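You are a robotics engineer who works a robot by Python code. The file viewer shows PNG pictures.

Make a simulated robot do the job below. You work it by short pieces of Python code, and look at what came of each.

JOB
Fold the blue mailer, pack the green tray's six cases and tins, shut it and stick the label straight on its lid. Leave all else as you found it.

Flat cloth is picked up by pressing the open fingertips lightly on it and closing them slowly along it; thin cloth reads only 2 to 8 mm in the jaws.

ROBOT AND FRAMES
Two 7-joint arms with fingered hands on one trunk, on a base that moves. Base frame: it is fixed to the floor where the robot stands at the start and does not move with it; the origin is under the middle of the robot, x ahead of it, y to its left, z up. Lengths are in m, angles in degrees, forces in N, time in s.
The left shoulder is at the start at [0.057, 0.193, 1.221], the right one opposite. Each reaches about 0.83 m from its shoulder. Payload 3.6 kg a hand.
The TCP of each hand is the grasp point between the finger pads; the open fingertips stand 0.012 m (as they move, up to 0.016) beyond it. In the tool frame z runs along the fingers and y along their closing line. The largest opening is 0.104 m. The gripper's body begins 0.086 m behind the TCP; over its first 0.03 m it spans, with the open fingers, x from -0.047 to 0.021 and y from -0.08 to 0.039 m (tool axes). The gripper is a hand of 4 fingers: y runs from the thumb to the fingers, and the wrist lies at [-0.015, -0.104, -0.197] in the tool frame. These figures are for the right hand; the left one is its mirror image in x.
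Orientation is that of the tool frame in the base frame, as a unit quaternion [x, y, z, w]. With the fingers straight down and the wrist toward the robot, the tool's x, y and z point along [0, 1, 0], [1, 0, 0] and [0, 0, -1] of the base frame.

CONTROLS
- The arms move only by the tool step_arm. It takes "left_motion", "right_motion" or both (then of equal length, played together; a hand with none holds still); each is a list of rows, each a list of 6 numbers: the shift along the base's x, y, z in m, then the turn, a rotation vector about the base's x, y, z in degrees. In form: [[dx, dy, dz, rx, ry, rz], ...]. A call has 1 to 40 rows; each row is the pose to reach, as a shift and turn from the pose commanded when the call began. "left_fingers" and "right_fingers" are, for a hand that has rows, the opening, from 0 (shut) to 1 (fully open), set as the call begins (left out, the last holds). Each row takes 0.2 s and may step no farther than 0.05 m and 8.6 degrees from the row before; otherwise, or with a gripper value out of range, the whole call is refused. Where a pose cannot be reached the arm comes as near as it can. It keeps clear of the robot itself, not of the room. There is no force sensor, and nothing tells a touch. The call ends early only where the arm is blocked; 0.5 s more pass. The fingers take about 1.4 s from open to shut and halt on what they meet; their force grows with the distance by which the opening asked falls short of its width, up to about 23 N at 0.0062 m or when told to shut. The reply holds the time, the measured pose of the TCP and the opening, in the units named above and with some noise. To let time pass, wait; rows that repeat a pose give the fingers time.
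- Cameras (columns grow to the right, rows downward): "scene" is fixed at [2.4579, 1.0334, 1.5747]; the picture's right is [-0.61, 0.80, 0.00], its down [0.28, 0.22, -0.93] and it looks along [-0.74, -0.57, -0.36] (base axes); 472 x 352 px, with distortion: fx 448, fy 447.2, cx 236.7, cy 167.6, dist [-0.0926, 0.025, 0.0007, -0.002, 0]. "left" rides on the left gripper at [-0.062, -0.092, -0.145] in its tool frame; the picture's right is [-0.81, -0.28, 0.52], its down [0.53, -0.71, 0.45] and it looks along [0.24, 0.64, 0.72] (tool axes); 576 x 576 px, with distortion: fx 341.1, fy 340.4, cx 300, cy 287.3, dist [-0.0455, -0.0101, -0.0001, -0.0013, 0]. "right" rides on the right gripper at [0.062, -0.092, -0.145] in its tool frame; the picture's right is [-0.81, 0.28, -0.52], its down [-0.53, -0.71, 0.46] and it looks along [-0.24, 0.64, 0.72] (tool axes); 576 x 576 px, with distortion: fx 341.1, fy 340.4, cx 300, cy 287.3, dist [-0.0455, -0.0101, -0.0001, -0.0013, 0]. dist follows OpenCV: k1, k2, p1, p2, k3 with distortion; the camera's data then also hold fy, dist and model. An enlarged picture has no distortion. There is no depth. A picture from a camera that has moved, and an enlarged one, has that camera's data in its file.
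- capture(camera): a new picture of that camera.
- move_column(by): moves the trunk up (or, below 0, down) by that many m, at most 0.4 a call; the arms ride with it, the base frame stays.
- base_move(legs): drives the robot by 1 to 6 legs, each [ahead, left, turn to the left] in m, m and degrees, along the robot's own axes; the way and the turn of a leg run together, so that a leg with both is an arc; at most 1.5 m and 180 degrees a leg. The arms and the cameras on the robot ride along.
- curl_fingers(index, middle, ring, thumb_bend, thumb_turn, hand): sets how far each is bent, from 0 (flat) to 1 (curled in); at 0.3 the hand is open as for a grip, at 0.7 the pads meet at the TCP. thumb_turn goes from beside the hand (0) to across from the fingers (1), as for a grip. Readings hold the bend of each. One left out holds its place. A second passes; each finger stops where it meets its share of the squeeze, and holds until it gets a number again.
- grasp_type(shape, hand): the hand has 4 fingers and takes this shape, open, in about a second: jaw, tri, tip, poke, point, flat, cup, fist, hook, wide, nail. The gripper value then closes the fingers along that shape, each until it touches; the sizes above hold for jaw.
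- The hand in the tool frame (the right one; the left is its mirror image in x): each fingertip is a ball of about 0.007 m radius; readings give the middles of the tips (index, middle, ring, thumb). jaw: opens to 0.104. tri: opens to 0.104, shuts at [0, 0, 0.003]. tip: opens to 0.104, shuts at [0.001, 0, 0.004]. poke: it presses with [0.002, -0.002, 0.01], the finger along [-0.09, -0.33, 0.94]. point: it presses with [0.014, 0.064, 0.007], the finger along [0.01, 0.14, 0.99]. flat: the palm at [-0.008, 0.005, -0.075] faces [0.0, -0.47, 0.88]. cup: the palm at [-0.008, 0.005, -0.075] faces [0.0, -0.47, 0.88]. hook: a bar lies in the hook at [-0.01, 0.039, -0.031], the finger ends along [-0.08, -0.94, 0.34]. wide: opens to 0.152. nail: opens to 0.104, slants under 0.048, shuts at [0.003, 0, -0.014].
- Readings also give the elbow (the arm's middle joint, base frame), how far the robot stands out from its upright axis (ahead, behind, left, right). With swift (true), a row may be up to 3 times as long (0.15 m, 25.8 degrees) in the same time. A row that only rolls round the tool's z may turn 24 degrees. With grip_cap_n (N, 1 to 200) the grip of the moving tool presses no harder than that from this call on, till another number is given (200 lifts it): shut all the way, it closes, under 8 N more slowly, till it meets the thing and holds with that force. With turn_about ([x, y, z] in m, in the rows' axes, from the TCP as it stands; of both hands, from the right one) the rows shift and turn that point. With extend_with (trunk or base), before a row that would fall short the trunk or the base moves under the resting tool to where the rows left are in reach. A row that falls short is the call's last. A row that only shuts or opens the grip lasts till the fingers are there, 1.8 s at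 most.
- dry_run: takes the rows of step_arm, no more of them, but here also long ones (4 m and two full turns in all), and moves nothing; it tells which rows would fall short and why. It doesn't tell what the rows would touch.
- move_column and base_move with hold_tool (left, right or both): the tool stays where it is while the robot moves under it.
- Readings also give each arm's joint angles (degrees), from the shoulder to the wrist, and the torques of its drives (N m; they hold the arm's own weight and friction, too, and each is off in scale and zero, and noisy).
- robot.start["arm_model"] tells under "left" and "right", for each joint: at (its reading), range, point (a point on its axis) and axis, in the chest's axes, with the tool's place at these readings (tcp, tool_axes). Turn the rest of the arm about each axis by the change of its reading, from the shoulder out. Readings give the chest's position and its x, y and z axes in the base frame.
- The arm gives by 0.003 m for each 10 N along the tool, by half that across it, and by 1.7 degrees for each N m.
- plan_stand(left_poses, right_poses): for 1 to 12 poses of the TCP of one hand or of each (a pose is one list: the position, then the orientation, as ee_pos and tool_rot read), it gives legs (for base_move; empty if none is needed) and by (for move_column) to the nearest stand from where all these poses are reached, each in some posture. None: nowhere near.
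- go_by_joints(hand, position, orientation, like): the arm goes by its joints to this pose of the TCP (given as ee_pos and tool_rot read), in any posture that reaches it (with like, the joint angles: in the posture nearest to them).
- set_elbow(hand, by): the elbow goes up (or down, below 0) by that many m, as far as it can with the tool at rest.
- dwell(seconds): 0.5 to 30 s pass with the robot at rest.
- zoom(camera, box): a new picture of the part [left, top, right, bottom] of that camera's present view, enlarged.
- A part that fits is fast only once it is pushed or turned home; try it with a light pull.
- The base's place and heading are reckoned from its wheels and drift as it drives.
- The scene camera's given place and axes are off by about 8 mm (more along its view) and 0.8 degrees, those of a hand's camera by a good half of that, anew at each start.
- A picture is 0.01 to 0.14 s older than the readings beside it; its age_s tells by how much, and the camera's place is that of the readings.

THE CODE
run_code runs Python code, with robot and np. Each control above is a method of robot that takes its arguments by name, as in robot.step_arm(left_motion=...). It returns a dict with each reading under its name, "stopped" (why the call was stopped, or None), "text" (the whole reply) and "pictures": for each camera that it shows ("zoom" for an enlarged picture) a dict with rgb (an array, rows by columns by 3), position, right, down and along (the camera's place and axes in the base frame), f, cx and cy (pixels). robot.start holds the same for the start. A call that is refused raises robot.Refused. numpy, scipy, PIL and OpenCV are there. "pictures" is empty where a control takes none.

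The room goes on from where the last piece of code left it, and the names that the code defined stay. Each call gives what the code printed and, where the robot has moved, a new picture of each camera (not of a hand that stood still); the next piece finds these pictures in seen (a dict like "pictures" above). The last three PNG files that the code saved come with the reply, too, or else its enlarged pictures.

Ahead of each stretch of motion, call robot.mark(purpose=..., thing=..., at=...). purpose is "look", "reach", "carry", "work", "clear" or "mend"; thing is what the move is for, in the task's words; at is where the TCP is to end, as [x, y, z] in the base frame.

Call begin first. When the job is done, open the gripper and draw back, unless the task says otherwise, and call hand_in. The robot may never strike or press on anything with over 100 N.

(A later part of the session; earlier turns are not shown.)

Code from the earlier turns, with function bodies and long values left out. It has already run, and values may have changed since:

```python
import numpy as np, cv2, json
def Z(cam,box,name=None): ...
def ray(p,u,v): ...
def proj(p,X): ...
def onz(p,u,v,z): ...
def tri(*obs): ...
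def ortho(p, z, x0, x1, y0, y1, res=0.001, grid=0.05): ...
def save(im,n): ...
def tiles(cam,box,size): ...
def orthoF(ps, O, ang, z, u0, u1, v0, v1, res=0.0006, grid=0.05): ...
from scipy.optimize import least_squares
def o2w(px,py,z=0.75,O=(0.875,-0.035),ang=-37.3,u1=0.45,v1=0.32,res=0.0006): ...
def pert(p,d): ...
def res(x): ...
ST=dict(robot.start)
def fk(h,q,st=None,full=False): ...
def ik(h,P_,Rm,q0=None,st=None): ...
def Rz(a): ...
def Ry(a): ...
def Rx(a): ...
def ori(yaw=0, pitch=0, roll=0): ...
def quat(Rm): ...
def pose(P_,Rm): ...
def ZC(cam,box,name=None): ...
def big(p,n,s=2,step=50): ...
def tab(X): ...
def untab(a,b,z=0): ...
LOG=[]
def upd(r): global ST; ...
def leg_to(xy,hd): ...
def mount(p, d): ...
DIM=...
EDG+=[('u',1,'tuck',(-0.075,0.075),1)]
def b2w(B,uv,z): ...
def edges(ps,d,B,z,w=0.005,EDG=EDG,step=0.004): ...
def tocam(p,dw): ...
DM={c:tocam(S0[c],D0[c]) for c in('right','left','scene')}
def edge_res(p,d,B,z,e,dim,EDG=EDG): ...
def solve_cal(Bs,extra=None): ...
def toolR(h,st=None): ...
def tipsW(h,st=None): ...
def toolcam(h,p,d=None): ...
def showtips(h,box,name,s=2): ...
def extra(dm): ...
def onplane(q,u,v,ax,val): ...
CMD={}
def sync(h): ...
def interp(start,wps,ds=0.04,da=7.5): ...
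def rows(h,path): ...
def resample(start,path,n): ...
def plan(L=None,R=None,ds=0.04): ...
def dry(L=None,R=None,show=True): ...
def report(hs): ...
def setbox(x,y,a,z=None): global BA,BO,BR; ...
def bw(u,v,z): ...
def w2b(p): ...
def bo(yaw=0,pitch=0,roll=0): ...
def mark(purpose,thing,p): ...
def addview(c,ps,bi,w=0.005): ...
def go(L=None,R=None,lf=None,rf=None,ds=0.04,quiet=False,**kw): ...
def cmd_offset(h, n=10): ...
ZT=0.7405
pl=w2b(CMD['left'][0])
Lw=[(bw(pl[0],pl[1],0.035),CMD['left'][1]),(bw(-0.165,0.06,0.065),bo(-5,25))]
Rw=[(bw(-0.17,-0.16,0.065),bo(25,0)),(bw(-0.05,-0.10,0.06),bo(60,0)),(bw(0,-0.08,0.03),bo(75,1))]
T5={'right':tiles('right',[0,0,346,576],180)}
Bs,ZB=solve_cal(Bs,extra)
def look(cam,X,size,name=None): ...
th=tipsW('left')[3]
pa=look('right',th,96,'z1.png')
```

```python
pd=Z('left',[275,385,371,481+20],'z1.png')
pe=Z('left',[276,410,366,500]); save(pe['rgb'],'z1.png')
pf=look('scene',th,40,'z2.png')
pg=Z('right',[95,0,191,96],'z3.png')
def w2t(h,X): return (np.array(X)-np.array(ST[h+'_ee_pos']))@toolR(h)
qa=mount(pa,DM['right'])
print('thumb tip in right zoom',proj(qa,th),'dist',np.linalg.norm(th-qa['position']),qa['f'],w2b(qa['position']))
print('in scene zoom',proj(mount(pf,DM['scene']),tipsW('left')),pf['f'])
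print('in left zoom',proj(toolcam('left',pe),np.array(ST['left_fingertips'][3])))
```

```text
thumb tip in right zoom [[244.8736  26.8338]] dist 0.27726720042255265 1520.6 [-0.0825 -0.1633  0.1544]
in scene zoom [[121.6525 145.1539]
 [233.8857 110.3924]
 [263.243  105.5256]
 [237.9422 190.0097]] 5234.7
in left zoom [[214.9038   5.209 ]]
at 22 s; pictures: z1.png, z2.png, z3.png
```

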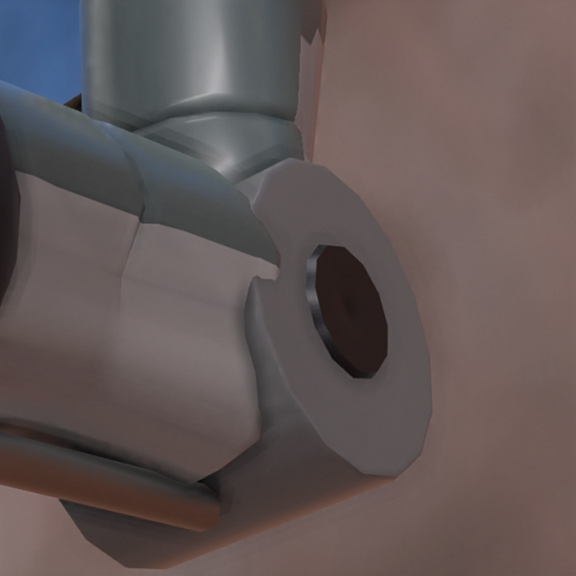

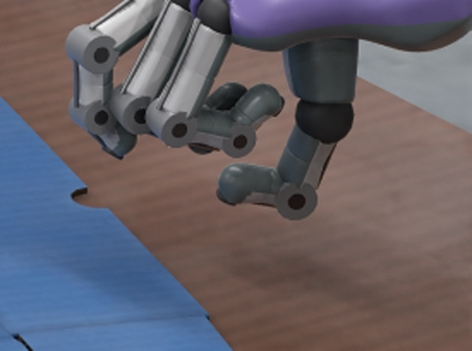

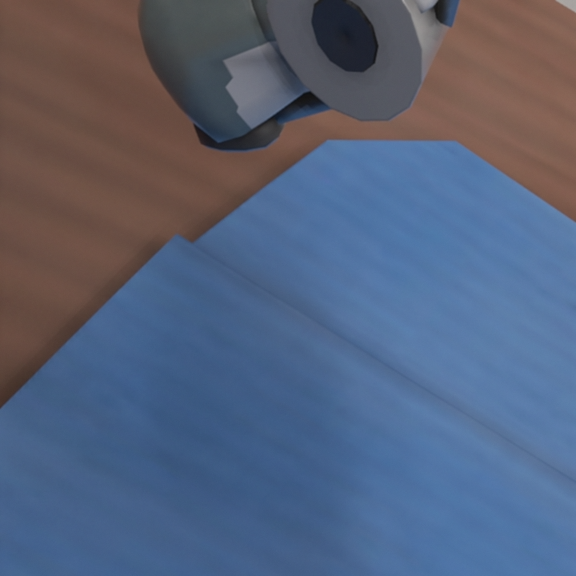

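```python
tt=np.array(ST['left_fingertips'][3])
ql=toolcam('left',pe)
print('IP via left cam',onplane(ql,348,311,0,tt[0]-0.0085))
qs=mount(pf,DM['scene']); off=proj(qs,th)[0]-np.array([237,184])
print('IP via scene',w2t('left',onplane(dict(qs,position=w2t('left',qs['position']),right=qs['right']@toolR('left'),down=qs['down']@toolR('left'),along=qs['along']@toolR('left')),296+off[0],202+off[1],0,tt[0]+0.0085)@toolR('left').T+np.array(ST['left_ee_pos'])))
def intool(h,q): return dict(q,position=w2t(h,q['position']),right=q['right']@toolR(h),down=q['down']@toolR(h),along=q['along']@toolR(h))
qr=intool('left',qa)
# outline of a 7 mm ball at the read tip, for comparison
im=cv2.resize(pa['rgb'][:200,120:420],None,fx=3,fy=3,interpolation=cv2.INTER_CUBIC); im=np.clip((im/255.)**0.6*255,0,255).astype(np.uint8)
d=tt-qr['position']; d/=np.linalg.norm(d); e1=np.cross(d,[0,0,1]); e1/=np.linalg.norm(e1); e2=np.cross(d,e1)
for a in np.linspace(0,6.28,60):
    c=proj(qr,tt+0.007*(np.cos(a)*e1+np.sin(a)*e2))[0]; cv2.circle(im,(int((c[0]-120)*3),int(c[1]*3)),1,(255,255,0),-1)
for ax,col in((0,(255,0,0)),(1,(0,255,0)),(2,(0,0,255))):
    c0=proj(qr,tt)[0]; c=proj(qr,tt+0.01*np.eye(3)[ax])[0]; cv2.line(im,(int((c0[0]-120)*3),int(c0[1]*3)),(int((c[0]-120)*3),int(c[1]*3)),col,1)
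save(im,'z1.png')
for uv in[(328,112),(322,95),(250,108),(287,119),(222,95)]:
    print(uv,[np.round((onplane(qr,*uv,0,tt[0]+x)-tt)*1000,1) for x in(-0.005,0,0.005)])
im=cv2.resize(pf['rgb'][80:240,60:380],None,fx=3,fy=3,interpolation=cv2.INTER_CUBIC); save(np.clip((im/255.)**0.6*255,0,255).astype(np.uint8),'z2.png')
```

```text
IP via left cam [-0.0103 -0.0518 -0.029 ]
IP via scene [ 0.0067 -0.0499 -0.019 ]
(328, 112) [array([-5. , 10. ,  4.9]), array([0. , 6.2, 6.4]), array([5. , 2.5, 8. ])]
(322, 95) [array([-5. , 10. ,  3.4]), array([0. , 6.3, 4.9]), array([5. , 2.5, 6.4])]
(250, 108) [array([-5. ,  0.5,  6. ]), array([ 0. , -3.4,  7.6]), array([ 5. , -7.4,  9.2])]
(287, 119) [array([-5. ,  4.6,  6.4]), array([-0. ,  0.7,  7.9]), array([ 5. , -3.2,  9.5])]
(222, 95) [array([-5. , -2.3,  5.4]), array([ 0. , -6.3,  6.9]), array([  5. , -10.4,   8.4])]
at 22 s; pictures: z1.png, z2.png
```

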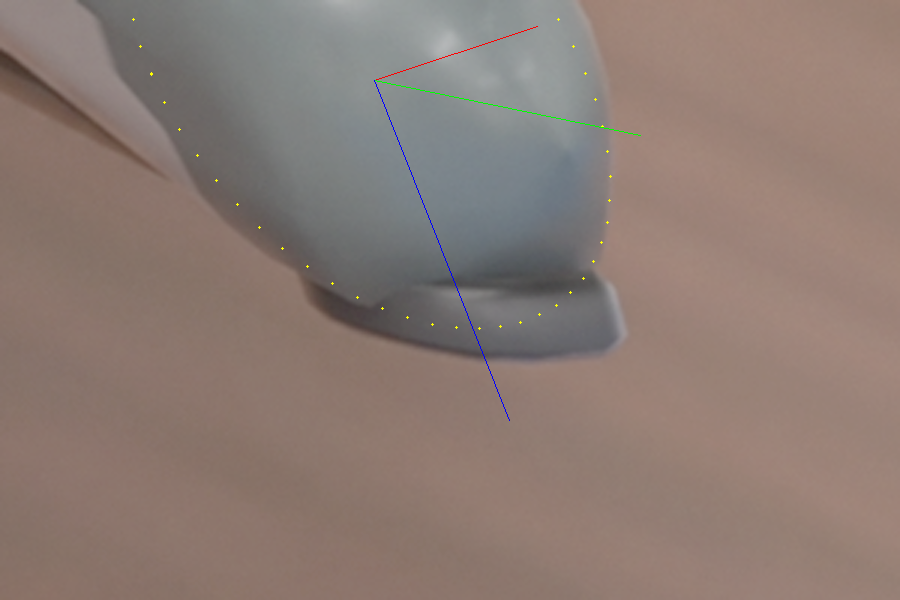

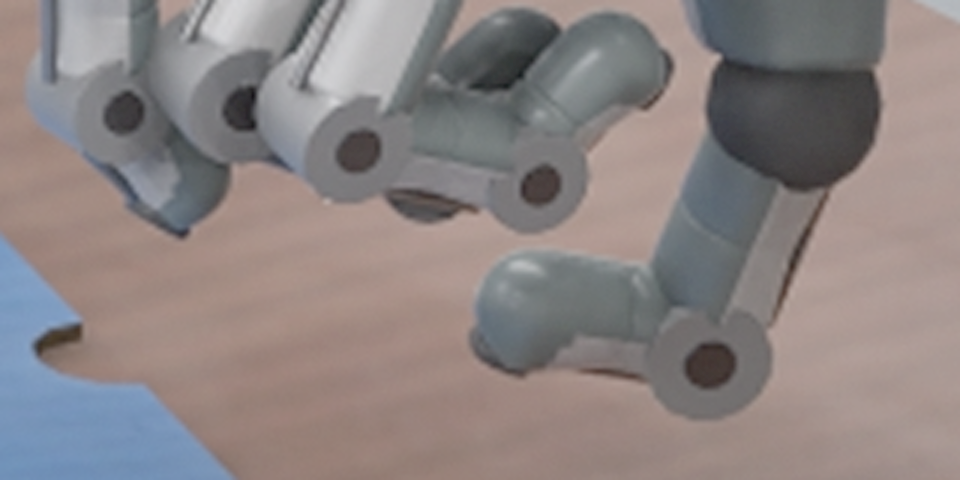

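```python
pa=look('left',bw(-0.1575,0.0,0.002),96,'z1.png')
pb=look('left',bw(-0.07,0.26,0.002),96,'z2.png')
pc=look('scene',bw(-0.02,0.28,0.002),40,'z3.png')
q=mount(pa,DM['left']); im=pa['rgb'].copy()
for v in np.arange(-0.05,0.05,0.004):
    for z,col in((0.0027,(255,255,0)),(0,(255,0,0))):
        c=proj(q,bw(-0.1577,v,z))[0]; cv2.circle(im,(int(c[0]),int(c[1])),1,col,-1)
save(im,'z1.png')
```

```text
at 22 s; pictures: z2.png, z3.png, z1.png
```

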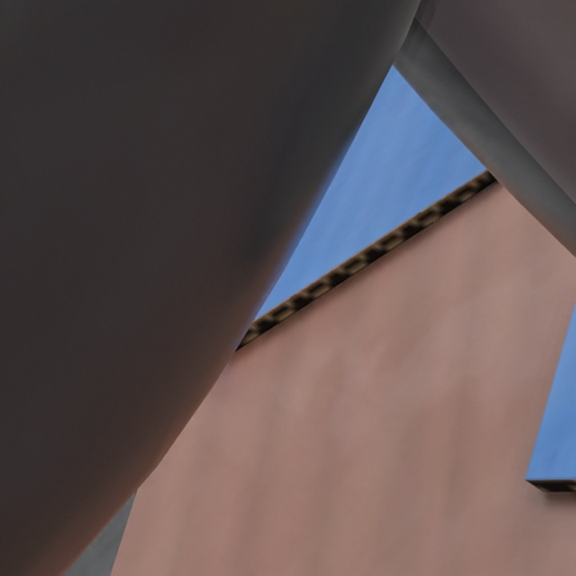

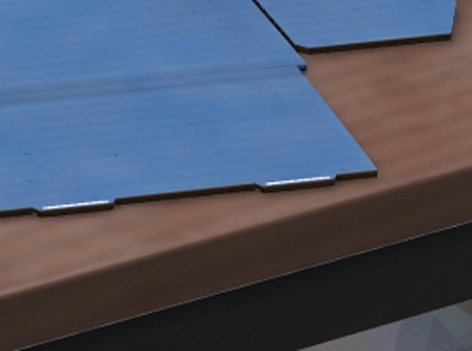

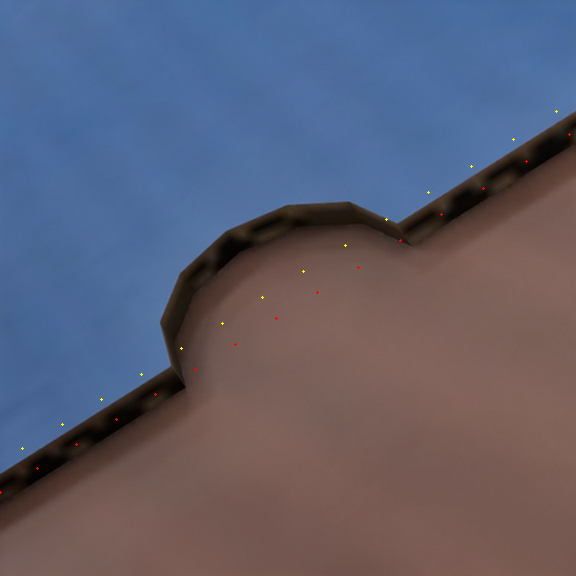

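```python
def tp(h,X,Rm,tip=3,off=None):
    t=np.array(ST[h+'_fingertips'][tip]) if off is None else np.array(off)
    return np.array(X)-Rm@t
NL=np.array([-0.0012,-0.0275,-0.0145])   # thumb ball, left, nail shape at 0.35
def TL(u,v,z,yaw,pit,s=None,roll=0):
    Rm=bo(yaw,pit,roll); w=(tp('left',bw(u,v,z),Rm,off=NL),Rm)
    return w if s is None else w+(s,)
v0=0.06; wp=[TL(-0.174,v0,0.014,0,3.5),TL(-0.172,v0,0.0065,0,3.5,0.004),TL(-0.1615,v0,0.0065,0,3.5,0.004)]
for a in(3,7,12,18):
    r_=0.0808; wp.append(TL(-0.0757-r_*np.cos(np.radians(a))-0.005,v0,0.0065+r_*np.sin(np.radians(a)),0,3.5+a*0.4))
dry(L=wp)
mark('work','front wall of the blue mailer',wp[-1][0])
go(L=wp)
th=tipsW('left')[3]; print(w2b(th))
pa=look('right',th,96,'z1.png'); pb=look('left',th,140,'z2.png'); pc=look('scene',th,50,'z3.png')
```

```text
every row is in reach
left t 25.2 box [-0.1278  0.0583  0.0234] err mm [-0.  -2.9  1.1] deg [0.2 0.5 0.1] open 0.0359 bend [0.67, 0.93, 0.95, 0.46, 1.0]
   q [42.0, 13.6, -28.4, 118.2, 3.8, -74.8, 18.3] tau [7.73, -0.1, 2.55, 5.76, -0.15, 0.61, -0.03]
   tips [[-0.0019, 0.0255, -0.014], [0.0091, -0.0045, -0.0464], [0.0246, -0.0068, -0.0562], [-0.0018, -0.0258, -0.0147]]
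[-0.1558  0.0564  0.0333]
at 28 s; pictures: scene, right, left, z1.png, z2.png, z3.png
```

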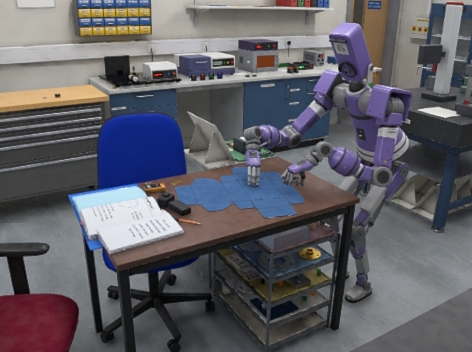

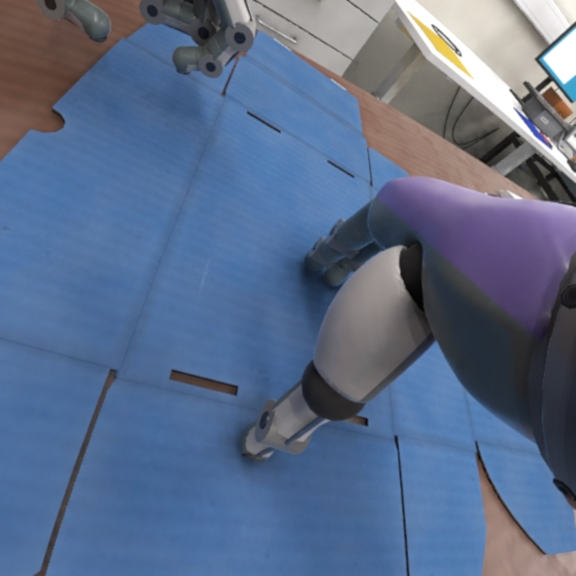

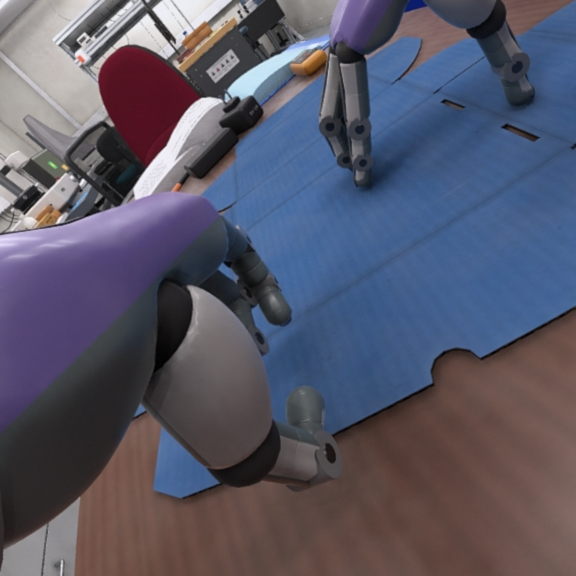

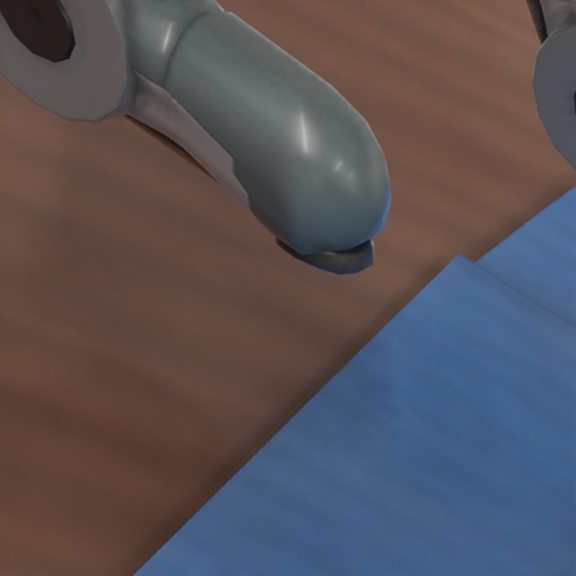

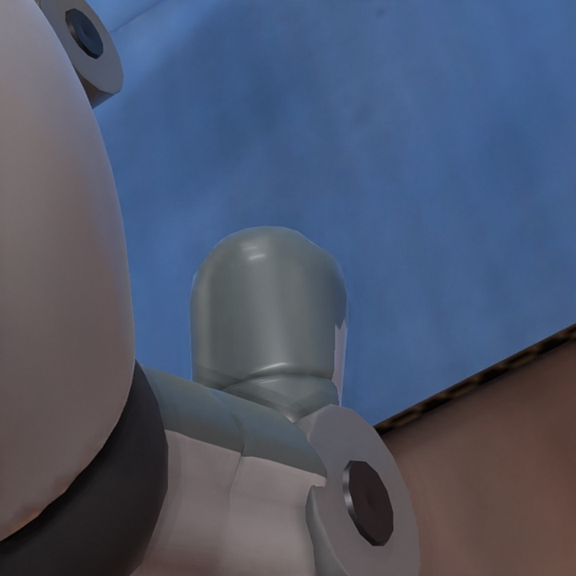

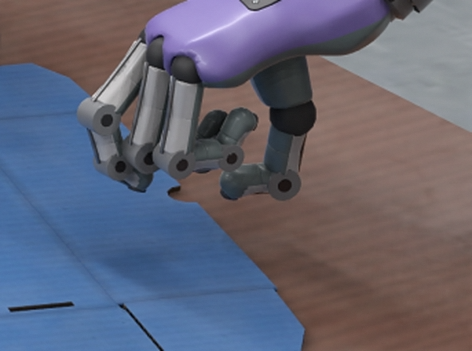

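```python
report(['right','left'])
for L_ in LOG[-3:]: print(L_['time'],L_['right_bend'],L_['right_fingertips'][3],L_['right_joint torques'],L_['right_opening'])
def fitpose(c,ps,w=0.004,z=None,EDG=EDG):
    B=np.array([BO[0],BO[1],np.radians(BA)]); zz=ZB if z is None else z
    e=edges(ps,DM[c],B,zz,w=w,EDG=EDG); p=ps[0]
    def f(x):
        r=edge_res(p,DM[c],x[:3],x[3],e,DIM,EDG)/0.0005; return np.r_[r/(1+r*r/2)**0.25,(x[3]-zz)/0.003]
    s=least_squares(f,np.r_[B,zz],x_scale=0.001); x=s.x
    print(c,len(e),'shift',np.round(w2b([x[0],x[1],x[3]])*1000,1),'turn',round(np.degrees(x[2])-BA,2),'rms',np.sqrt(np.mean(s.fun**2)).round(2)); return x
T6={'right':tiles('right',[0,0,346,576],180),'left':tiles('left',[250,0,576,520],180)}
fitpose('right',T6['right']); fitpose('left',T6['left'])
print(cmd_offset('left',6)*1000)
save(np.zeros((8,8,3),np.uint8),'z1.png')
```

```text
right t 25.2 box [ 0.001  -0.0777  0.0118] err mm [1.  2.3 2. ] deg [ 0.4 -0.3  0.1] open 0.0959 bend [0.3, 0.29, 0.3, 0.37, 0.97]
   q [65.5, 16.5, -16.8, 79.5, 50.7, -80.1, -43.6] tau [13.55, 1.5, 1.66, 4.12, 0.11, 0.0, 0.02]
   tips [[0.0063, 0.0592, 0.0036], [-0.0104, 0.0601, 0.0041], [-0.0289, 0.0591, -0.0002], [0.0005, -0.0596, 0.0014]]
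left t 25.2 box [-0.1278  0.0583  0.0234] err mm [-0.  -2.9  1.1] deg [0.2 0.5 0.1] open 0.0359 bend [0.67, 0.93, 0.95, 0.46, 1.0]
   q [42.0, 13.6, -28.4, 118.2, 3.8, -74.8, 18.3] tau [7.73, -0.1, 2.55, 5.76, -0.15, 0.61, -0.03]
   tips [[-0.0019, 0.0255, -0.014], [0.0091, -0.0045, -0.0464], [0.0246, -0.0068, -0.0562], [-0.0018, -0.0258, -0.0147]]
15.1 [0.3, 0.3, 0.3, 0.3, 0.97] [-0.0009, -0.0588, 0.0018] [16.13, 1.83, 3.23, 5.61, 0.42, 0.54, 0.01] 0.1033
22.3 [0.3, 0.3, 0.3, 0.3, 0.97] [0.0005, -0.0604, 0.002] [13.51, 2.25, 2.37, 4.33, -0.13, 0.26, -0.06] 0.1032
25.2 [0.3, 0.29, 0.3, 0.37, 0.97] [0.0005, -0.0596, 0.0014] [13.55, 1.5, 1.66, 4.12, 0.11, 0.0, 0.02] 0.0959
right 70 shift [ 1.4 -0.5  3.4] turn -0.52 rms 0.36
left 55 shift [1.2 1.2 1.8] turn -0.27 rms 0.09
[[-0.5707  0.6508 -0.1048]
 [ 0.2028 -0.2478  0.9619]
 [ 0.5738  0.6092 -0.7407]
 [-0.391   0.3298  0.7321]]
at 42 s; pictures: scene, z1.png
```

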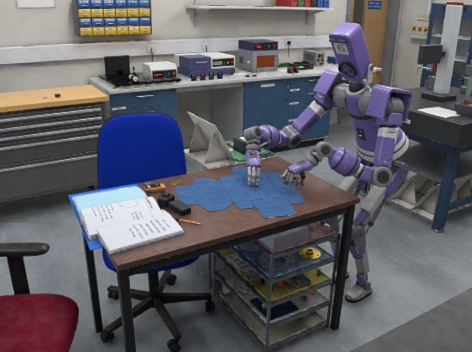

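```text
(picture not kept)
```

```python
setbox(*bw(0.0013,0.0003,0)[:2],BA-0.35)
NL=np.array([-0.0015,-0.0265,-0.0146])
mark('mend','front wall of the blue mailer',TL(-0.161,v0,0.006,0,3)[0])
go(L=[TL(-0.171,v0,0.016,0,3),TL(-0.171,v0,0.0055,0,3,0.005),TL(-0.1615,v0,0.0055,0,3,0.003)])
th=tipsW('left')[3]; print(w2b(tipsW('left')))
pa=look('right',th,70,'z1.png'); pb=look('left',th,110,'z2.png'); pc=look('scene',th,36,'z3.png')
```

```text
left t 45.2 box [-0.1361  0.0628 -0.0065] err mm [-1.8  1.3  1.2] deg [ 0.3 -0.1 -0.2] open 0.036 bend [0.68, 0.93, 0.95, 0.45, 1.0]
   q [43.8, 13.1, -28.4, 112.9, 7.0, -78.1, 16.8] tau [8.03, -0.81, 2.47, 4.04, -0.31, 0.81, 0.02]
   tips [[-0.0019, 0.0255, -0.014], [0.0091, -0.0045, -0.0464], [0.0246, -0.0068, -0.0562], [-0.0021, -0.0272, -0.0155]]
[[-0.1114  0.0608  0.0088]
 [-0.143   0.0717  0.0396]
 [-0.1458  0.0872  0.0494]
 [-0.1641  0.0608  0.0075]]
at 49 s; pictures: scene, left, z1.png, z2.png, z3.png
```

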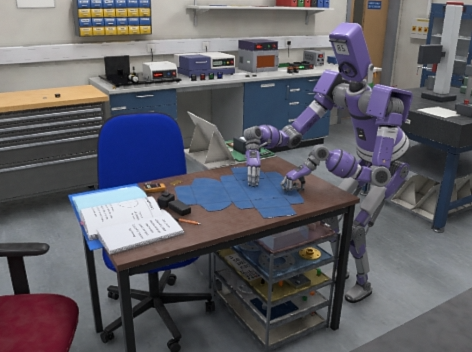

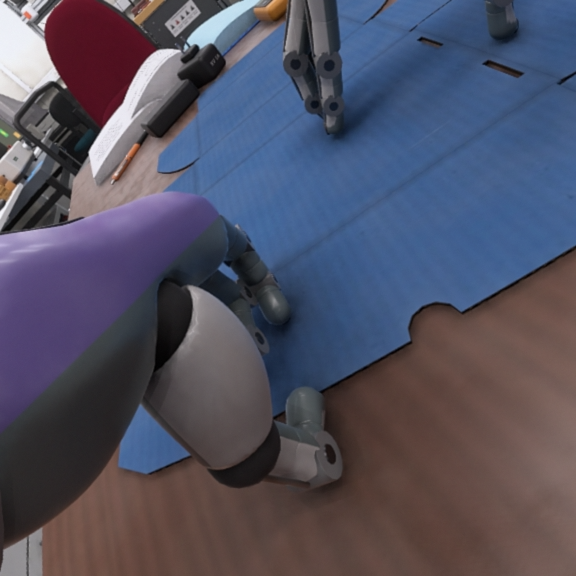

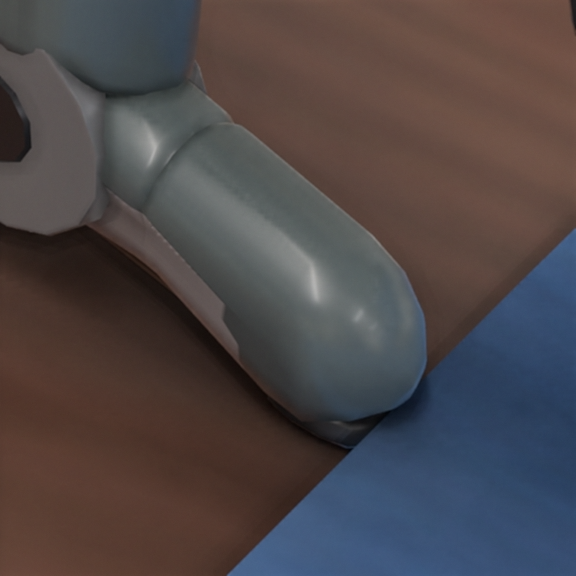

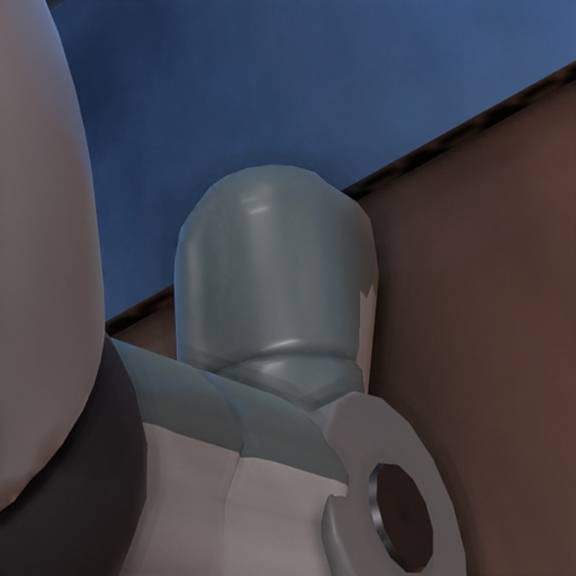

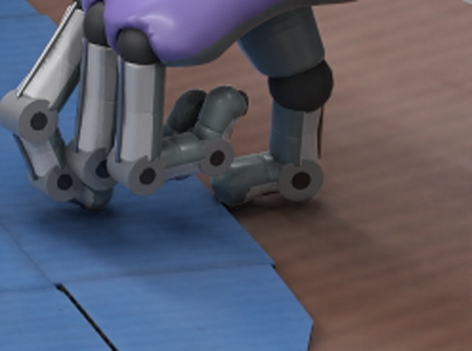

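```python
go(L=[TL(-0.160,v0,0.0060,0,7,0.002),TL(-0.158,v0,0.0065,0,8,0.002),TL(-0.1575,v0,0.0125,0,9,0.0015)])
th=tipsW('left')[3]; print(w2b(tipsW('left'))); report(['right'])
pa=look('right',th,70,'z1.png'); pb=look('left',th,110,'z2.png'); pc=look('scene',th,36,'z3.png')
```

```text
left t 52.9 box [-0.13    0.0623  0.0023] err mm [-1.   0.8  0.1] deg [ 0.2  0.2 -0.2] open 0.0358 bend [0.66, 0.93, 0.95, 0.48, 1.0]
   q [41.4, 13.8, -28.3, 114.9, 4.7, -72.4, 17.3] tau [7.65, -0.61, 2.73, 5.96, -0.28, 0.68, 0.08]
   tips [[-0.002, 0.0262, -0.0135], [0.0091, -0.0045, -0.0464], [0.0246, -0.0068, -0.0562], [-0.0034, -0.0244, -0.0139]]
[[-0.1062  0.0602  0.0196]
 [-0.1415  0.0713  0.0475]
 [-0.1453  0.0868  0.0569]
 [-0.1563  0.059   0.0123]]
right t 52.9 box [ 0.0013 -0.0789  0.0123] err mm [2.1 1.4 2.5] deg [ 0.2 -0.4  0. ] open 0.0921 bend [0.3, 0.3, 0.3, 0.38, 0.97]
   q [65.6, 16.5, -16.9, 79.5, 50.6, -80.2, -43.4] tau [13.36, 1.5, 1.61, 3.55, -0.03, -0.14, -0.01]
   tips [[0.0063, 0.0592, 0.0036], [-0.0109, 0.0587, 0.004], [-0.0289, 0.0591, -0.0002], [0.0009, -0.0556, 0.0009]]
at 56 s; pictures: scene, left, z1.png, z2.png, z3.png
```

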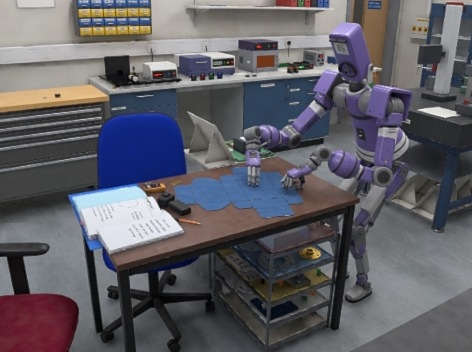

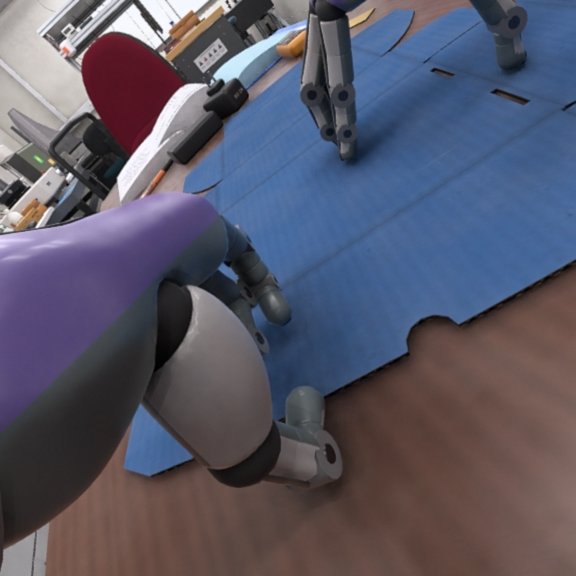

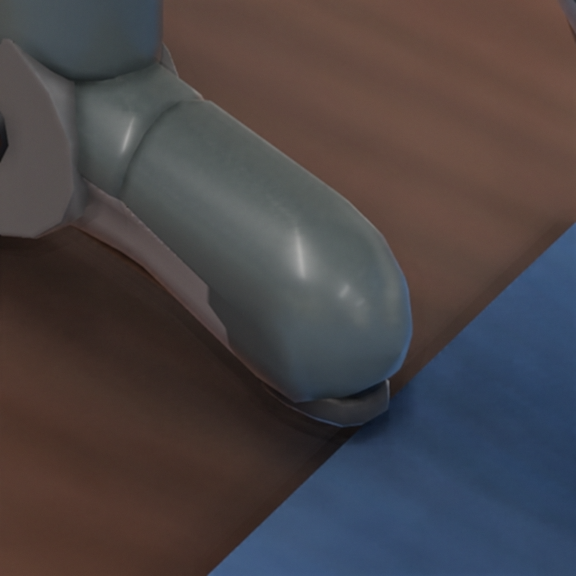

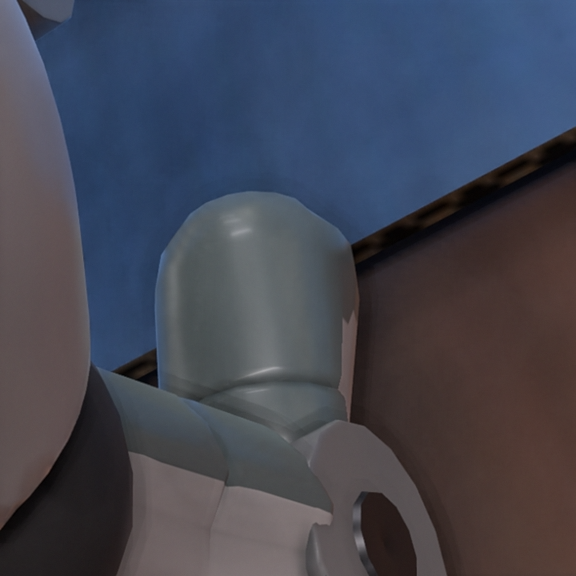

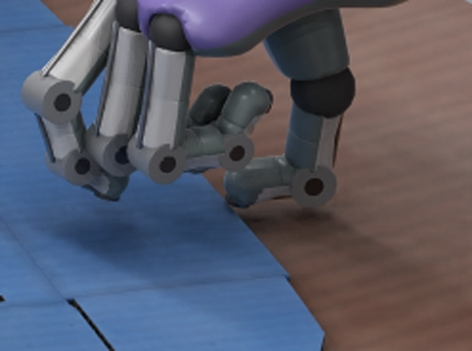

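```python
T6={'right':tiles('right',[0,0,346,576],200),'left':tiles('left',[250,0,576,480],200)}
EB=[e for e in EDG if e[2] in('s1','s2','wing','ow')]
for s in(1,-1):
    for t in(1,-1): EB+=[('u',t,'s3',sorted((s*0.1112,s*0.113)),t),('u',t,'s4',sorted((s*0.1112,s*0.113)),-t)]
xr=fitpose('right',T6['right'],0.009,EDG=EB); xl=fitpose('left',T6['left'],0.009,EDG=EB)
save(orthoF([mount(p,DM['right']) for p in T6['right']],BO,BA,ZB,-0.2,0.1,-0.2,0.3,0.0006),'z1.png')
save(orthoF([mount(p,DM['left']) for p in T6['left']],BO,BA,ZB,-0.2,0.1,-0.2,0.3,0.0006),'z2.png')
look('scene',bw(-0.14,0.17,0),30,'z3.png');
```

```text
right 40 shift [ 5.  -0.4  2.6] turn -1.44 rms 0.37
left 24 shift [385.3  -8.1   2.9] turn -1.3 rms 0.05
at 66 s; pictures: z1.png, z2.png, z3.png
```

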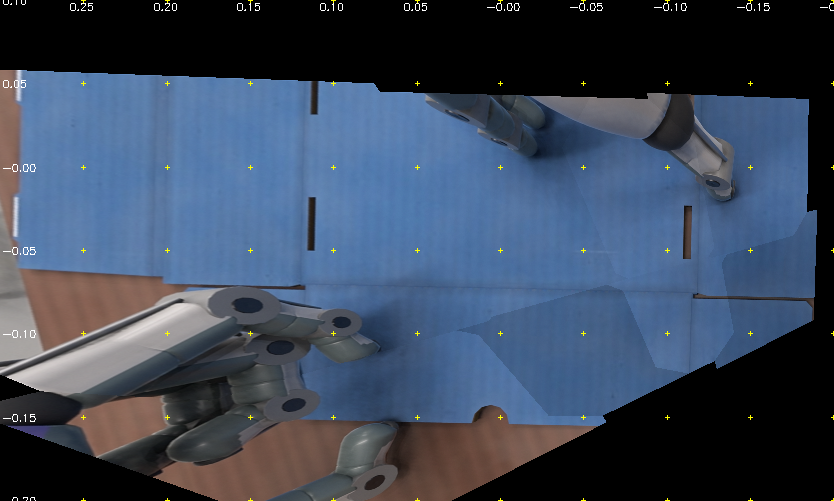

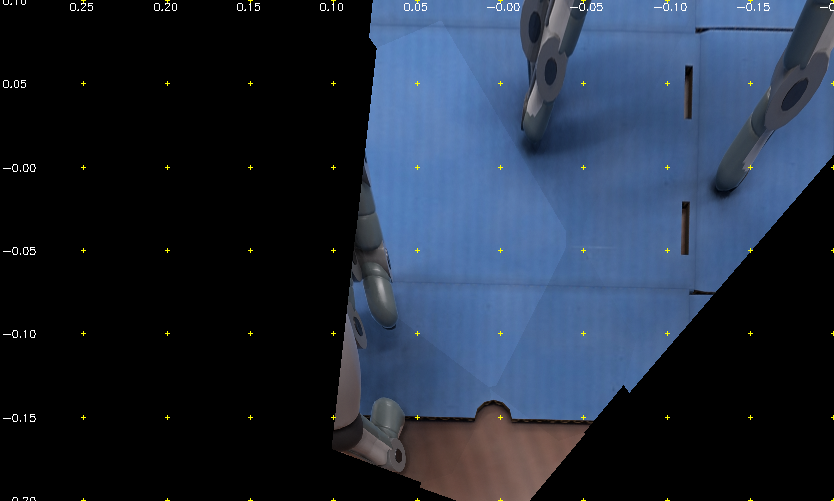

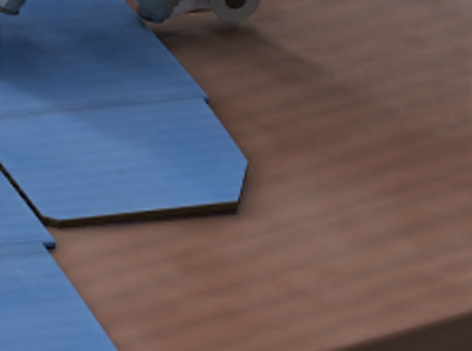

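```python
pr=CMD['right'][0].copy()
setbox(xr[0],xr[1],np.degrees(xr[2]))
NL=np.array([-0.0022,-0.0255,-0.0146]); v0=-0.026
mark('mend','front wall of the blue mailer',TL(-0.161,v0,0.006,0,7)[0])
go(L=[TL(-0.173,0.05,0.016,0,7),TL(-0.172,v0,0.014,0,7),TL(-0.170,v0,0.006,0,7,0.005),TL(-0.160,v0,0.006,0,7,0.003)],R=[(pr+[0,0,-0.005],CMD['right'][1]),(pr+[0,0,-0.005],CMD['right'][1]),(pr+[0,0,-0.005],CMD['right'][1])])
th=tipsW('left')[3]; print(w2b(tipsW('left')))
pb=look('left',th,110,'z2.png'); pc=look('scene',th,36,'z3.png')
T6={'right':tiles('right',[0,0,346,500],260)}
xr=fitpose('right',T6['right'],0.006,EDG=EB)
```

```text
left t 68.2 box [-0.1351 -0.022  -0.0033] err mm [-2.2  1.8  2.1] deg [0.2 0.5 0.3] open 0.0366 bend [0.66, 0.93, 0.95, 0.45, 1.0]
   q [48.6, 11.8, -45.1, 111.6, -1.4, -77.2, 31.8] tau [8.8, -2.57, 3.14, 5.65, -0.56, 1.08, 0.1]
   tips [[-0.002, 0.0262, -0.0135], [0.0091, -0.0045, -0.0464], [0.0246, -0.0068, -0.0562], [-0.001, -0.0272, -0.0141]]
right t 68.2 box [-0.0018 -0.0781  0.0123] err mm [2.1 1.8 7.5] deg [ 0.5 -0.6  0.1] open 0.0922 bend [0.3, 0.3, 0.3, 0.38, 0.97]
   q [65.5, 16.5, -16.9, 79.4, 50.6, -79.9, -43.7] tau [8.92, 2.08, 0.68, 2.11, -0.38, -0.44, -0.04]
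   tips [[0.0063, 0.0592, 0.0036], [-0.0109, 0.0587, 0.004], [-0.0289, 0.0591, -0.0002], [0.0009, -0.0556, 0.0009]]
[[-0.1106 -0.0239  0.0131]
 [-0.1449 -0.0131  0.0423]
 [-0.1484  0.0023  0.0519]
 [-0.1638 -0.0232  0.0076]]
right 23 shift [-1.1 -0.8  5.1] turn 0.16 rms 0.34
at 73 s; pictures: scene, left, z2.png, z3.png
```

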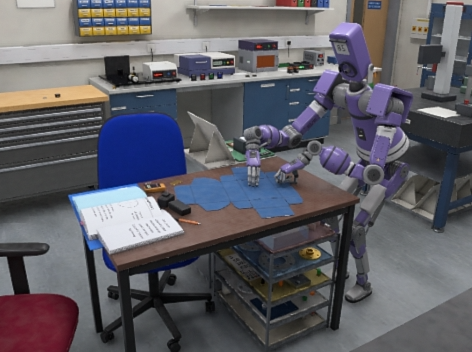

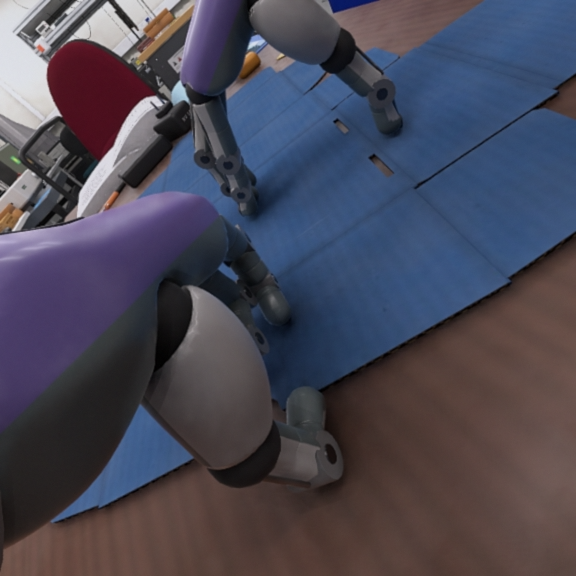

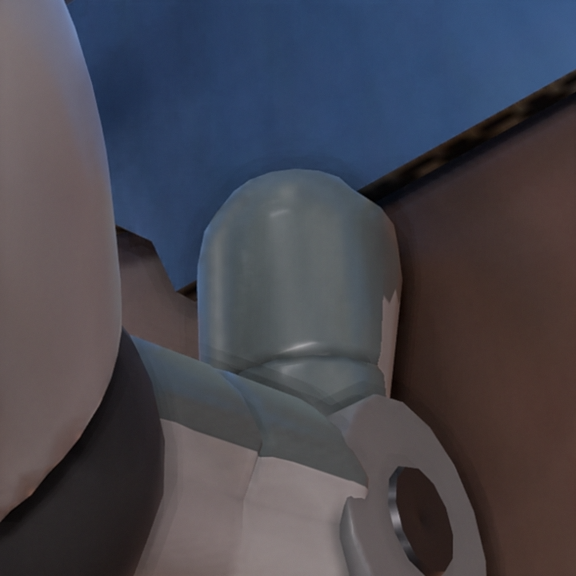

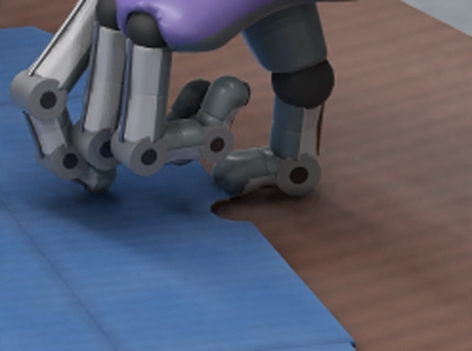

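```python
go(L=[TL(-0.157,v0,0.006,0,6,0.002),TL(-0.1565,v0,0.0145,0,6,0.0015)])
th=tipsW('left')[3]; print(w2b(tipsW('left'))); report(['right'])
pa=look('right',th,96,'z1.png');pb=look('left',th,140,'z2.png'); pc=look('scene',bw(-0.15,0.08,0.005),50,'z3.png')
```

```text
left t 76.8 box [-0.1318 -0.0231  0.0003] err mm [-2.2  0.7 -2.3] deg [0.3 0.2 0.1] open 0.0366 bend [0.67, 0.93, 0.95, 0.45, 1.0]
   q [52.4, 13.5, -48.0, 111.1, 1.2, -78.6, 34.9] tau [11.31, -4.79, 4.01, 6.16, -0.74, 1.65, 0.25]
   tips [[-0.0022, 0.025, -0.0132], [0.0091, -0.0045, -0.0464], [0.0246, -0.0068, -0.0562], [-0.001, -0.0272, -0.0141]]
[[-0.1083 -0.0253  0.016 ]
 [-0.1411 -0.0142  0.046 ]
 [-0.1444  0.0013  0.0556]
 [-0.1603 -0.0241  0.0116]]
right t 76.8 box [-0.001  -0.0781  0.0121] err mm [2.8 1.9 7.3] deg [ 0.  -0.6  0. ] open 0.0933 bend [0.3, 0.3, 0.3, 0.38, 0.97]
   q [65.7, 16.4, -17.1, 79.1, 50.3, -79.9, -43.6] tau [8.31, 1.92, 0.67, 2.03, 0.04, -0.87, 0.02]
   tips [[0.0063, 0.0592, 0.0036], [-0.0114, 0.0606, 0.0029], [-0.0289, 0.0591, -0.0002], [0.0003, -0.0564, 0.0017]]
at 80 s; pictures: scene, left, z1.png, z2.png, z3.png
```

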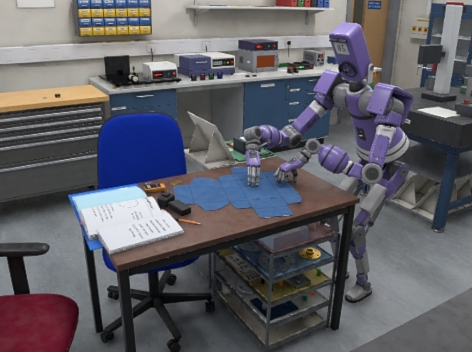

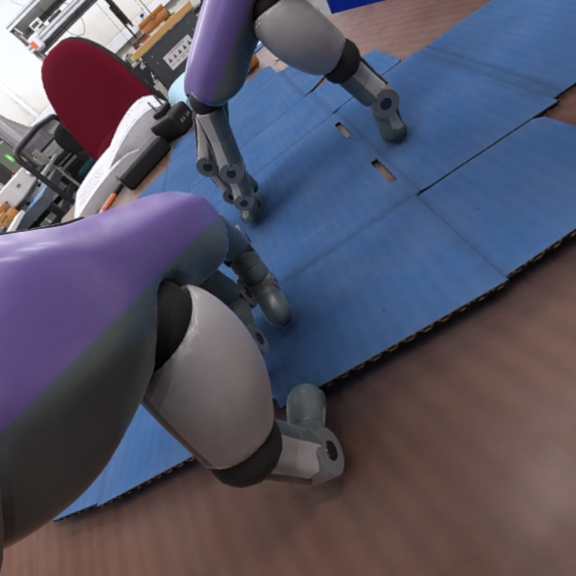

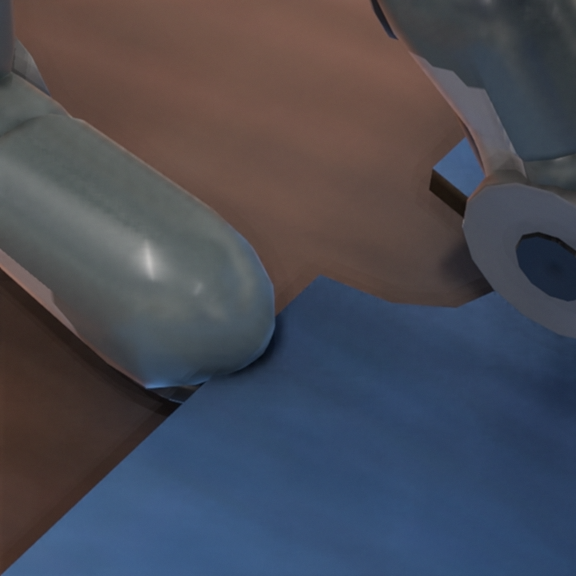

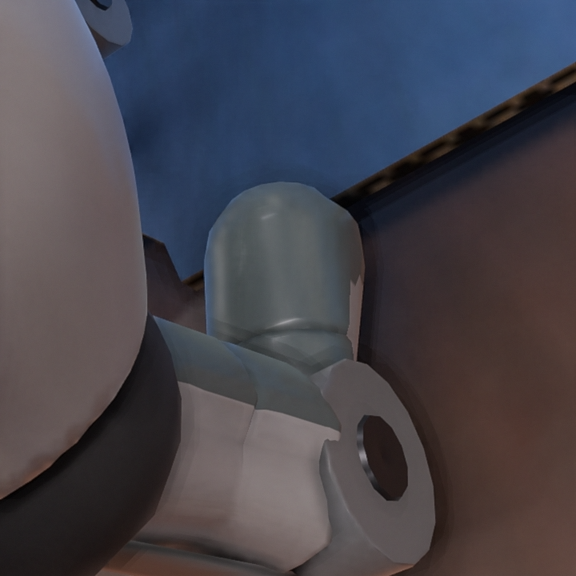

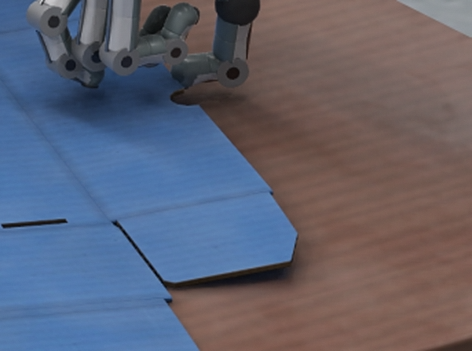

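```python
def arcpt(th,r,pit,hu=-0.0750,hz=0.0015):
    t=np.radians(th); p=np.radians(pit-6)
    n=np.array([hu-r*np.cos(t),hz+r*np.sin(t)]); o=np.array([-0.005,0.0055])
    return n+np.array([o[0]*np.cos(p)-o[1]*np.sin(p),o[0]*np.sin(p)+o[1]*np.cos(p)])
wp=[]
for a,r_,pit in[(9,0.0765,7),(13,0.077,9),(18,0.077,12),(24,0.0775,16),(31,0.078,21),(38,0.078,26),(45,0.078,31)]:
    u,z=arcpt(a,r_,pit); wp.append(TL(u,v0,z,0,pit))
dry(L=wp); mark('work','front wall of the blue mailer',wp[-1][0])
go(L=wp)
th=tipsW('left')[3]; print(w2b(tipsW('left'))); report(['right'])
pb=look('left',th,160,'z2.png'); pc=look('scene',bw(-0.1,0.05,0.03),70,'z3.png')
```

```text
every row is in reach
left t 84.1 box [-0.1097 -0.0238  0.0611] err mm [-2.1 -0.   1. ] deg [-0.1  0.1 -0.1] open 0.0363 bend [0.67, 0.93, 0.95, 0.46, 1.0]
   q [45.2, 17.1, -48.2, 118.8, -18.9, -59.1, 42.0] tau [8.71, -1.84, 4.15, 6.86, -1.14, 1.28, 0.13]
   tips [[-0.0022, 0.025, -0.0132], [0.0091, -0.0045, -0.0464], [0.0246, -0.0068, -0.0562], [-0.0021, -0.0255, -0.0145]]
[[-0.0951 -0.026   0.0853]
 [-0.1374 -0.0146  0.0986]
 [-0.1444  0.0009  0.1058]
 [-0.1391 -0.0259  0.0604]]
right t 84.1 box [-0.0011 -0.0784  0.0126] err mm [2.8 1.6 7.8] deg [ 0.6 -0.6  0.1] open 0.0925 bend [0.3, 0.3, 0.3, 0.38, 0.97]
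   q [65.5, 16.5, -16.8, 79.3, 50.8, -79.7, -44.0] tau [8.71, 1.56, 0.19, 1.69, -0.42, -0.84, 0.07]
   tips [[0.0063, 0.0592, 0.0036], [-0.0107, 0.0592, 0.0045], [-0.0289, 0.0591, -0.0002], [0.0011, -0.0557, 0.0012]]
at 86 s; pictures: scene, left, z2.png, z3.png
```

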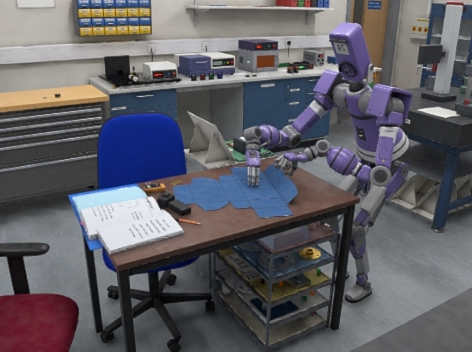

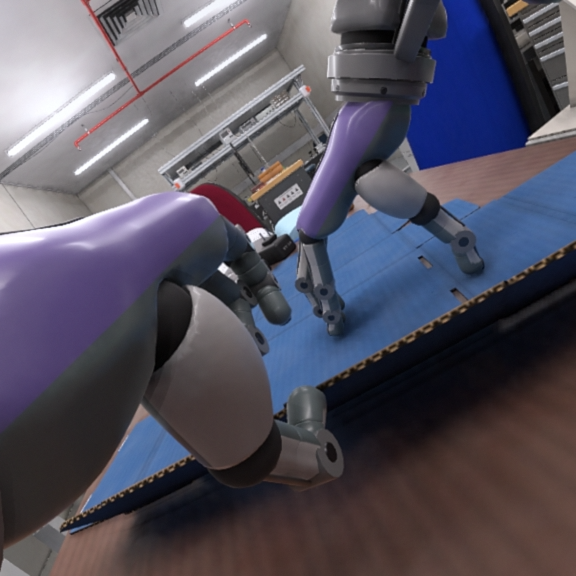

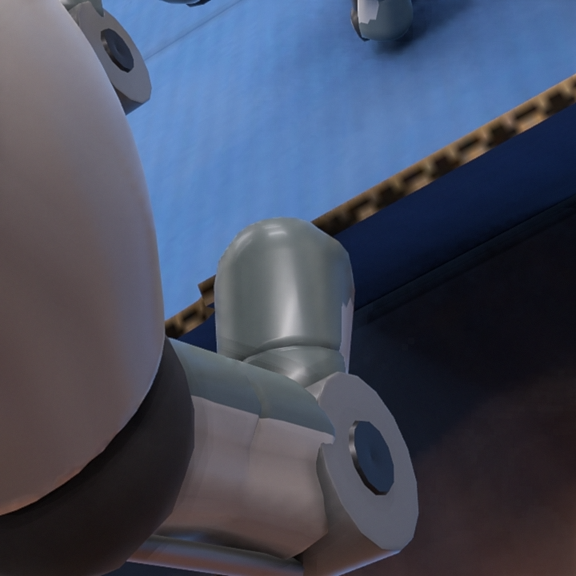

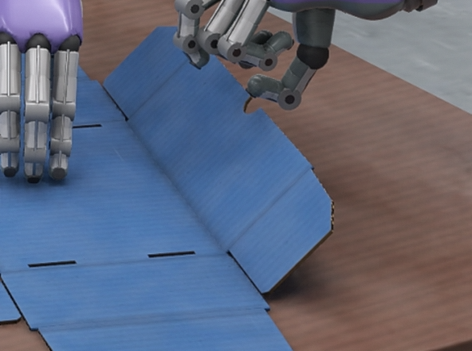

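```python
def onface(th,al,nrm=0.0085,hu=-0.0750,hz=0.0015):
    t=np.radians(th); return np.array([hu-al*np.cos(t)-nrm*np.sin(t),hz+al*np.sin(t)-nrm*np.cos(t)])
wp=[]
for a,r_,pit in[(53,0.0785,36),(61,0.079,40),(68,0.0795,42)]:
    u,z=arcpt(a,r_,pit); wp.append(TL(u,v0,z,0,pit))
for a,al,v,pit in[(72,0.077,v0,42),(75,0.069,v0,42),(79,0.063,v0+0.012,42),(85,0.063,0.02,42),(92,0.063,0.05,42),(98,0.063,0.07,42),(103,0.063,0.08,42)]:
    u,z=onface(a,al); wp.append(TL(u,v,z,0,pit))
dry(L=wp); mark('work','front wall of the blue mailer',wp[-1][0])
go(L=wp)
print(w2b(tipsW('left')))
pa=look('scene',bw(-0.06,0.1,0.04),70,'z1.png')
go(L=[TL(-0.125,0.10,0.058,0,40,0.02)])
pb=look('scene',bw(-0.06,0.1,0.04),70,'z2.png')
```

```text
every row is in reach
left t 90.9 box [-0.0404  0.0832  0.0724] err mm [0.  1.  1.4] deg [ 0.1  0.6 -0.3] open 0.0363 bend [0.67, 0.93, 0.95, 0.46, 1.0]
   q [51.4, 27.2, -41.5, 106.3, -16.2, -35.8, 49.9] tau [8.83, 1.24, 4.56, 5.28, -0.59, 0.49, 0.03]
   tips [[-0.0022, 0.025, -0.0132], [0.0091, -0.0045, -0.0464], [0.0246, -0.0068, -0.0562], [-0.0005, -0.0263, -0.0155]]
[[-0.0304  0.0809  0.0988]
 [-0.0744  0.0925  0.1042]
 [-0.0825  0.108   0.1101]
 [-0.0703  0.0829  0.0666]]
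left t 93.2 box [-0.0951  0.1031  0.0619] err mm [ 1.   0.9 -1.3] deg [ 0.3  0.1 -0.1] open 0.0363 bend [0.67, 0.93, 0.95, 0.46, 1.0]
   q [43.4, 35.4, -39.0, 115.6, -16.3, -36.3, 52.3] tau [8.1, 3.22, 4.1, 5.19, -0.38, 0.48, -0.01]
   tips [[-0.0022, 0.025, -0.0132], [0.0091, -0.0045, -0.0464], [0.0246, -0.0068, -0.0562], [-0.0005, -0.0263, -0.0155]]
at 94 s; pictures: scene, left, z1.png, z2.png
```

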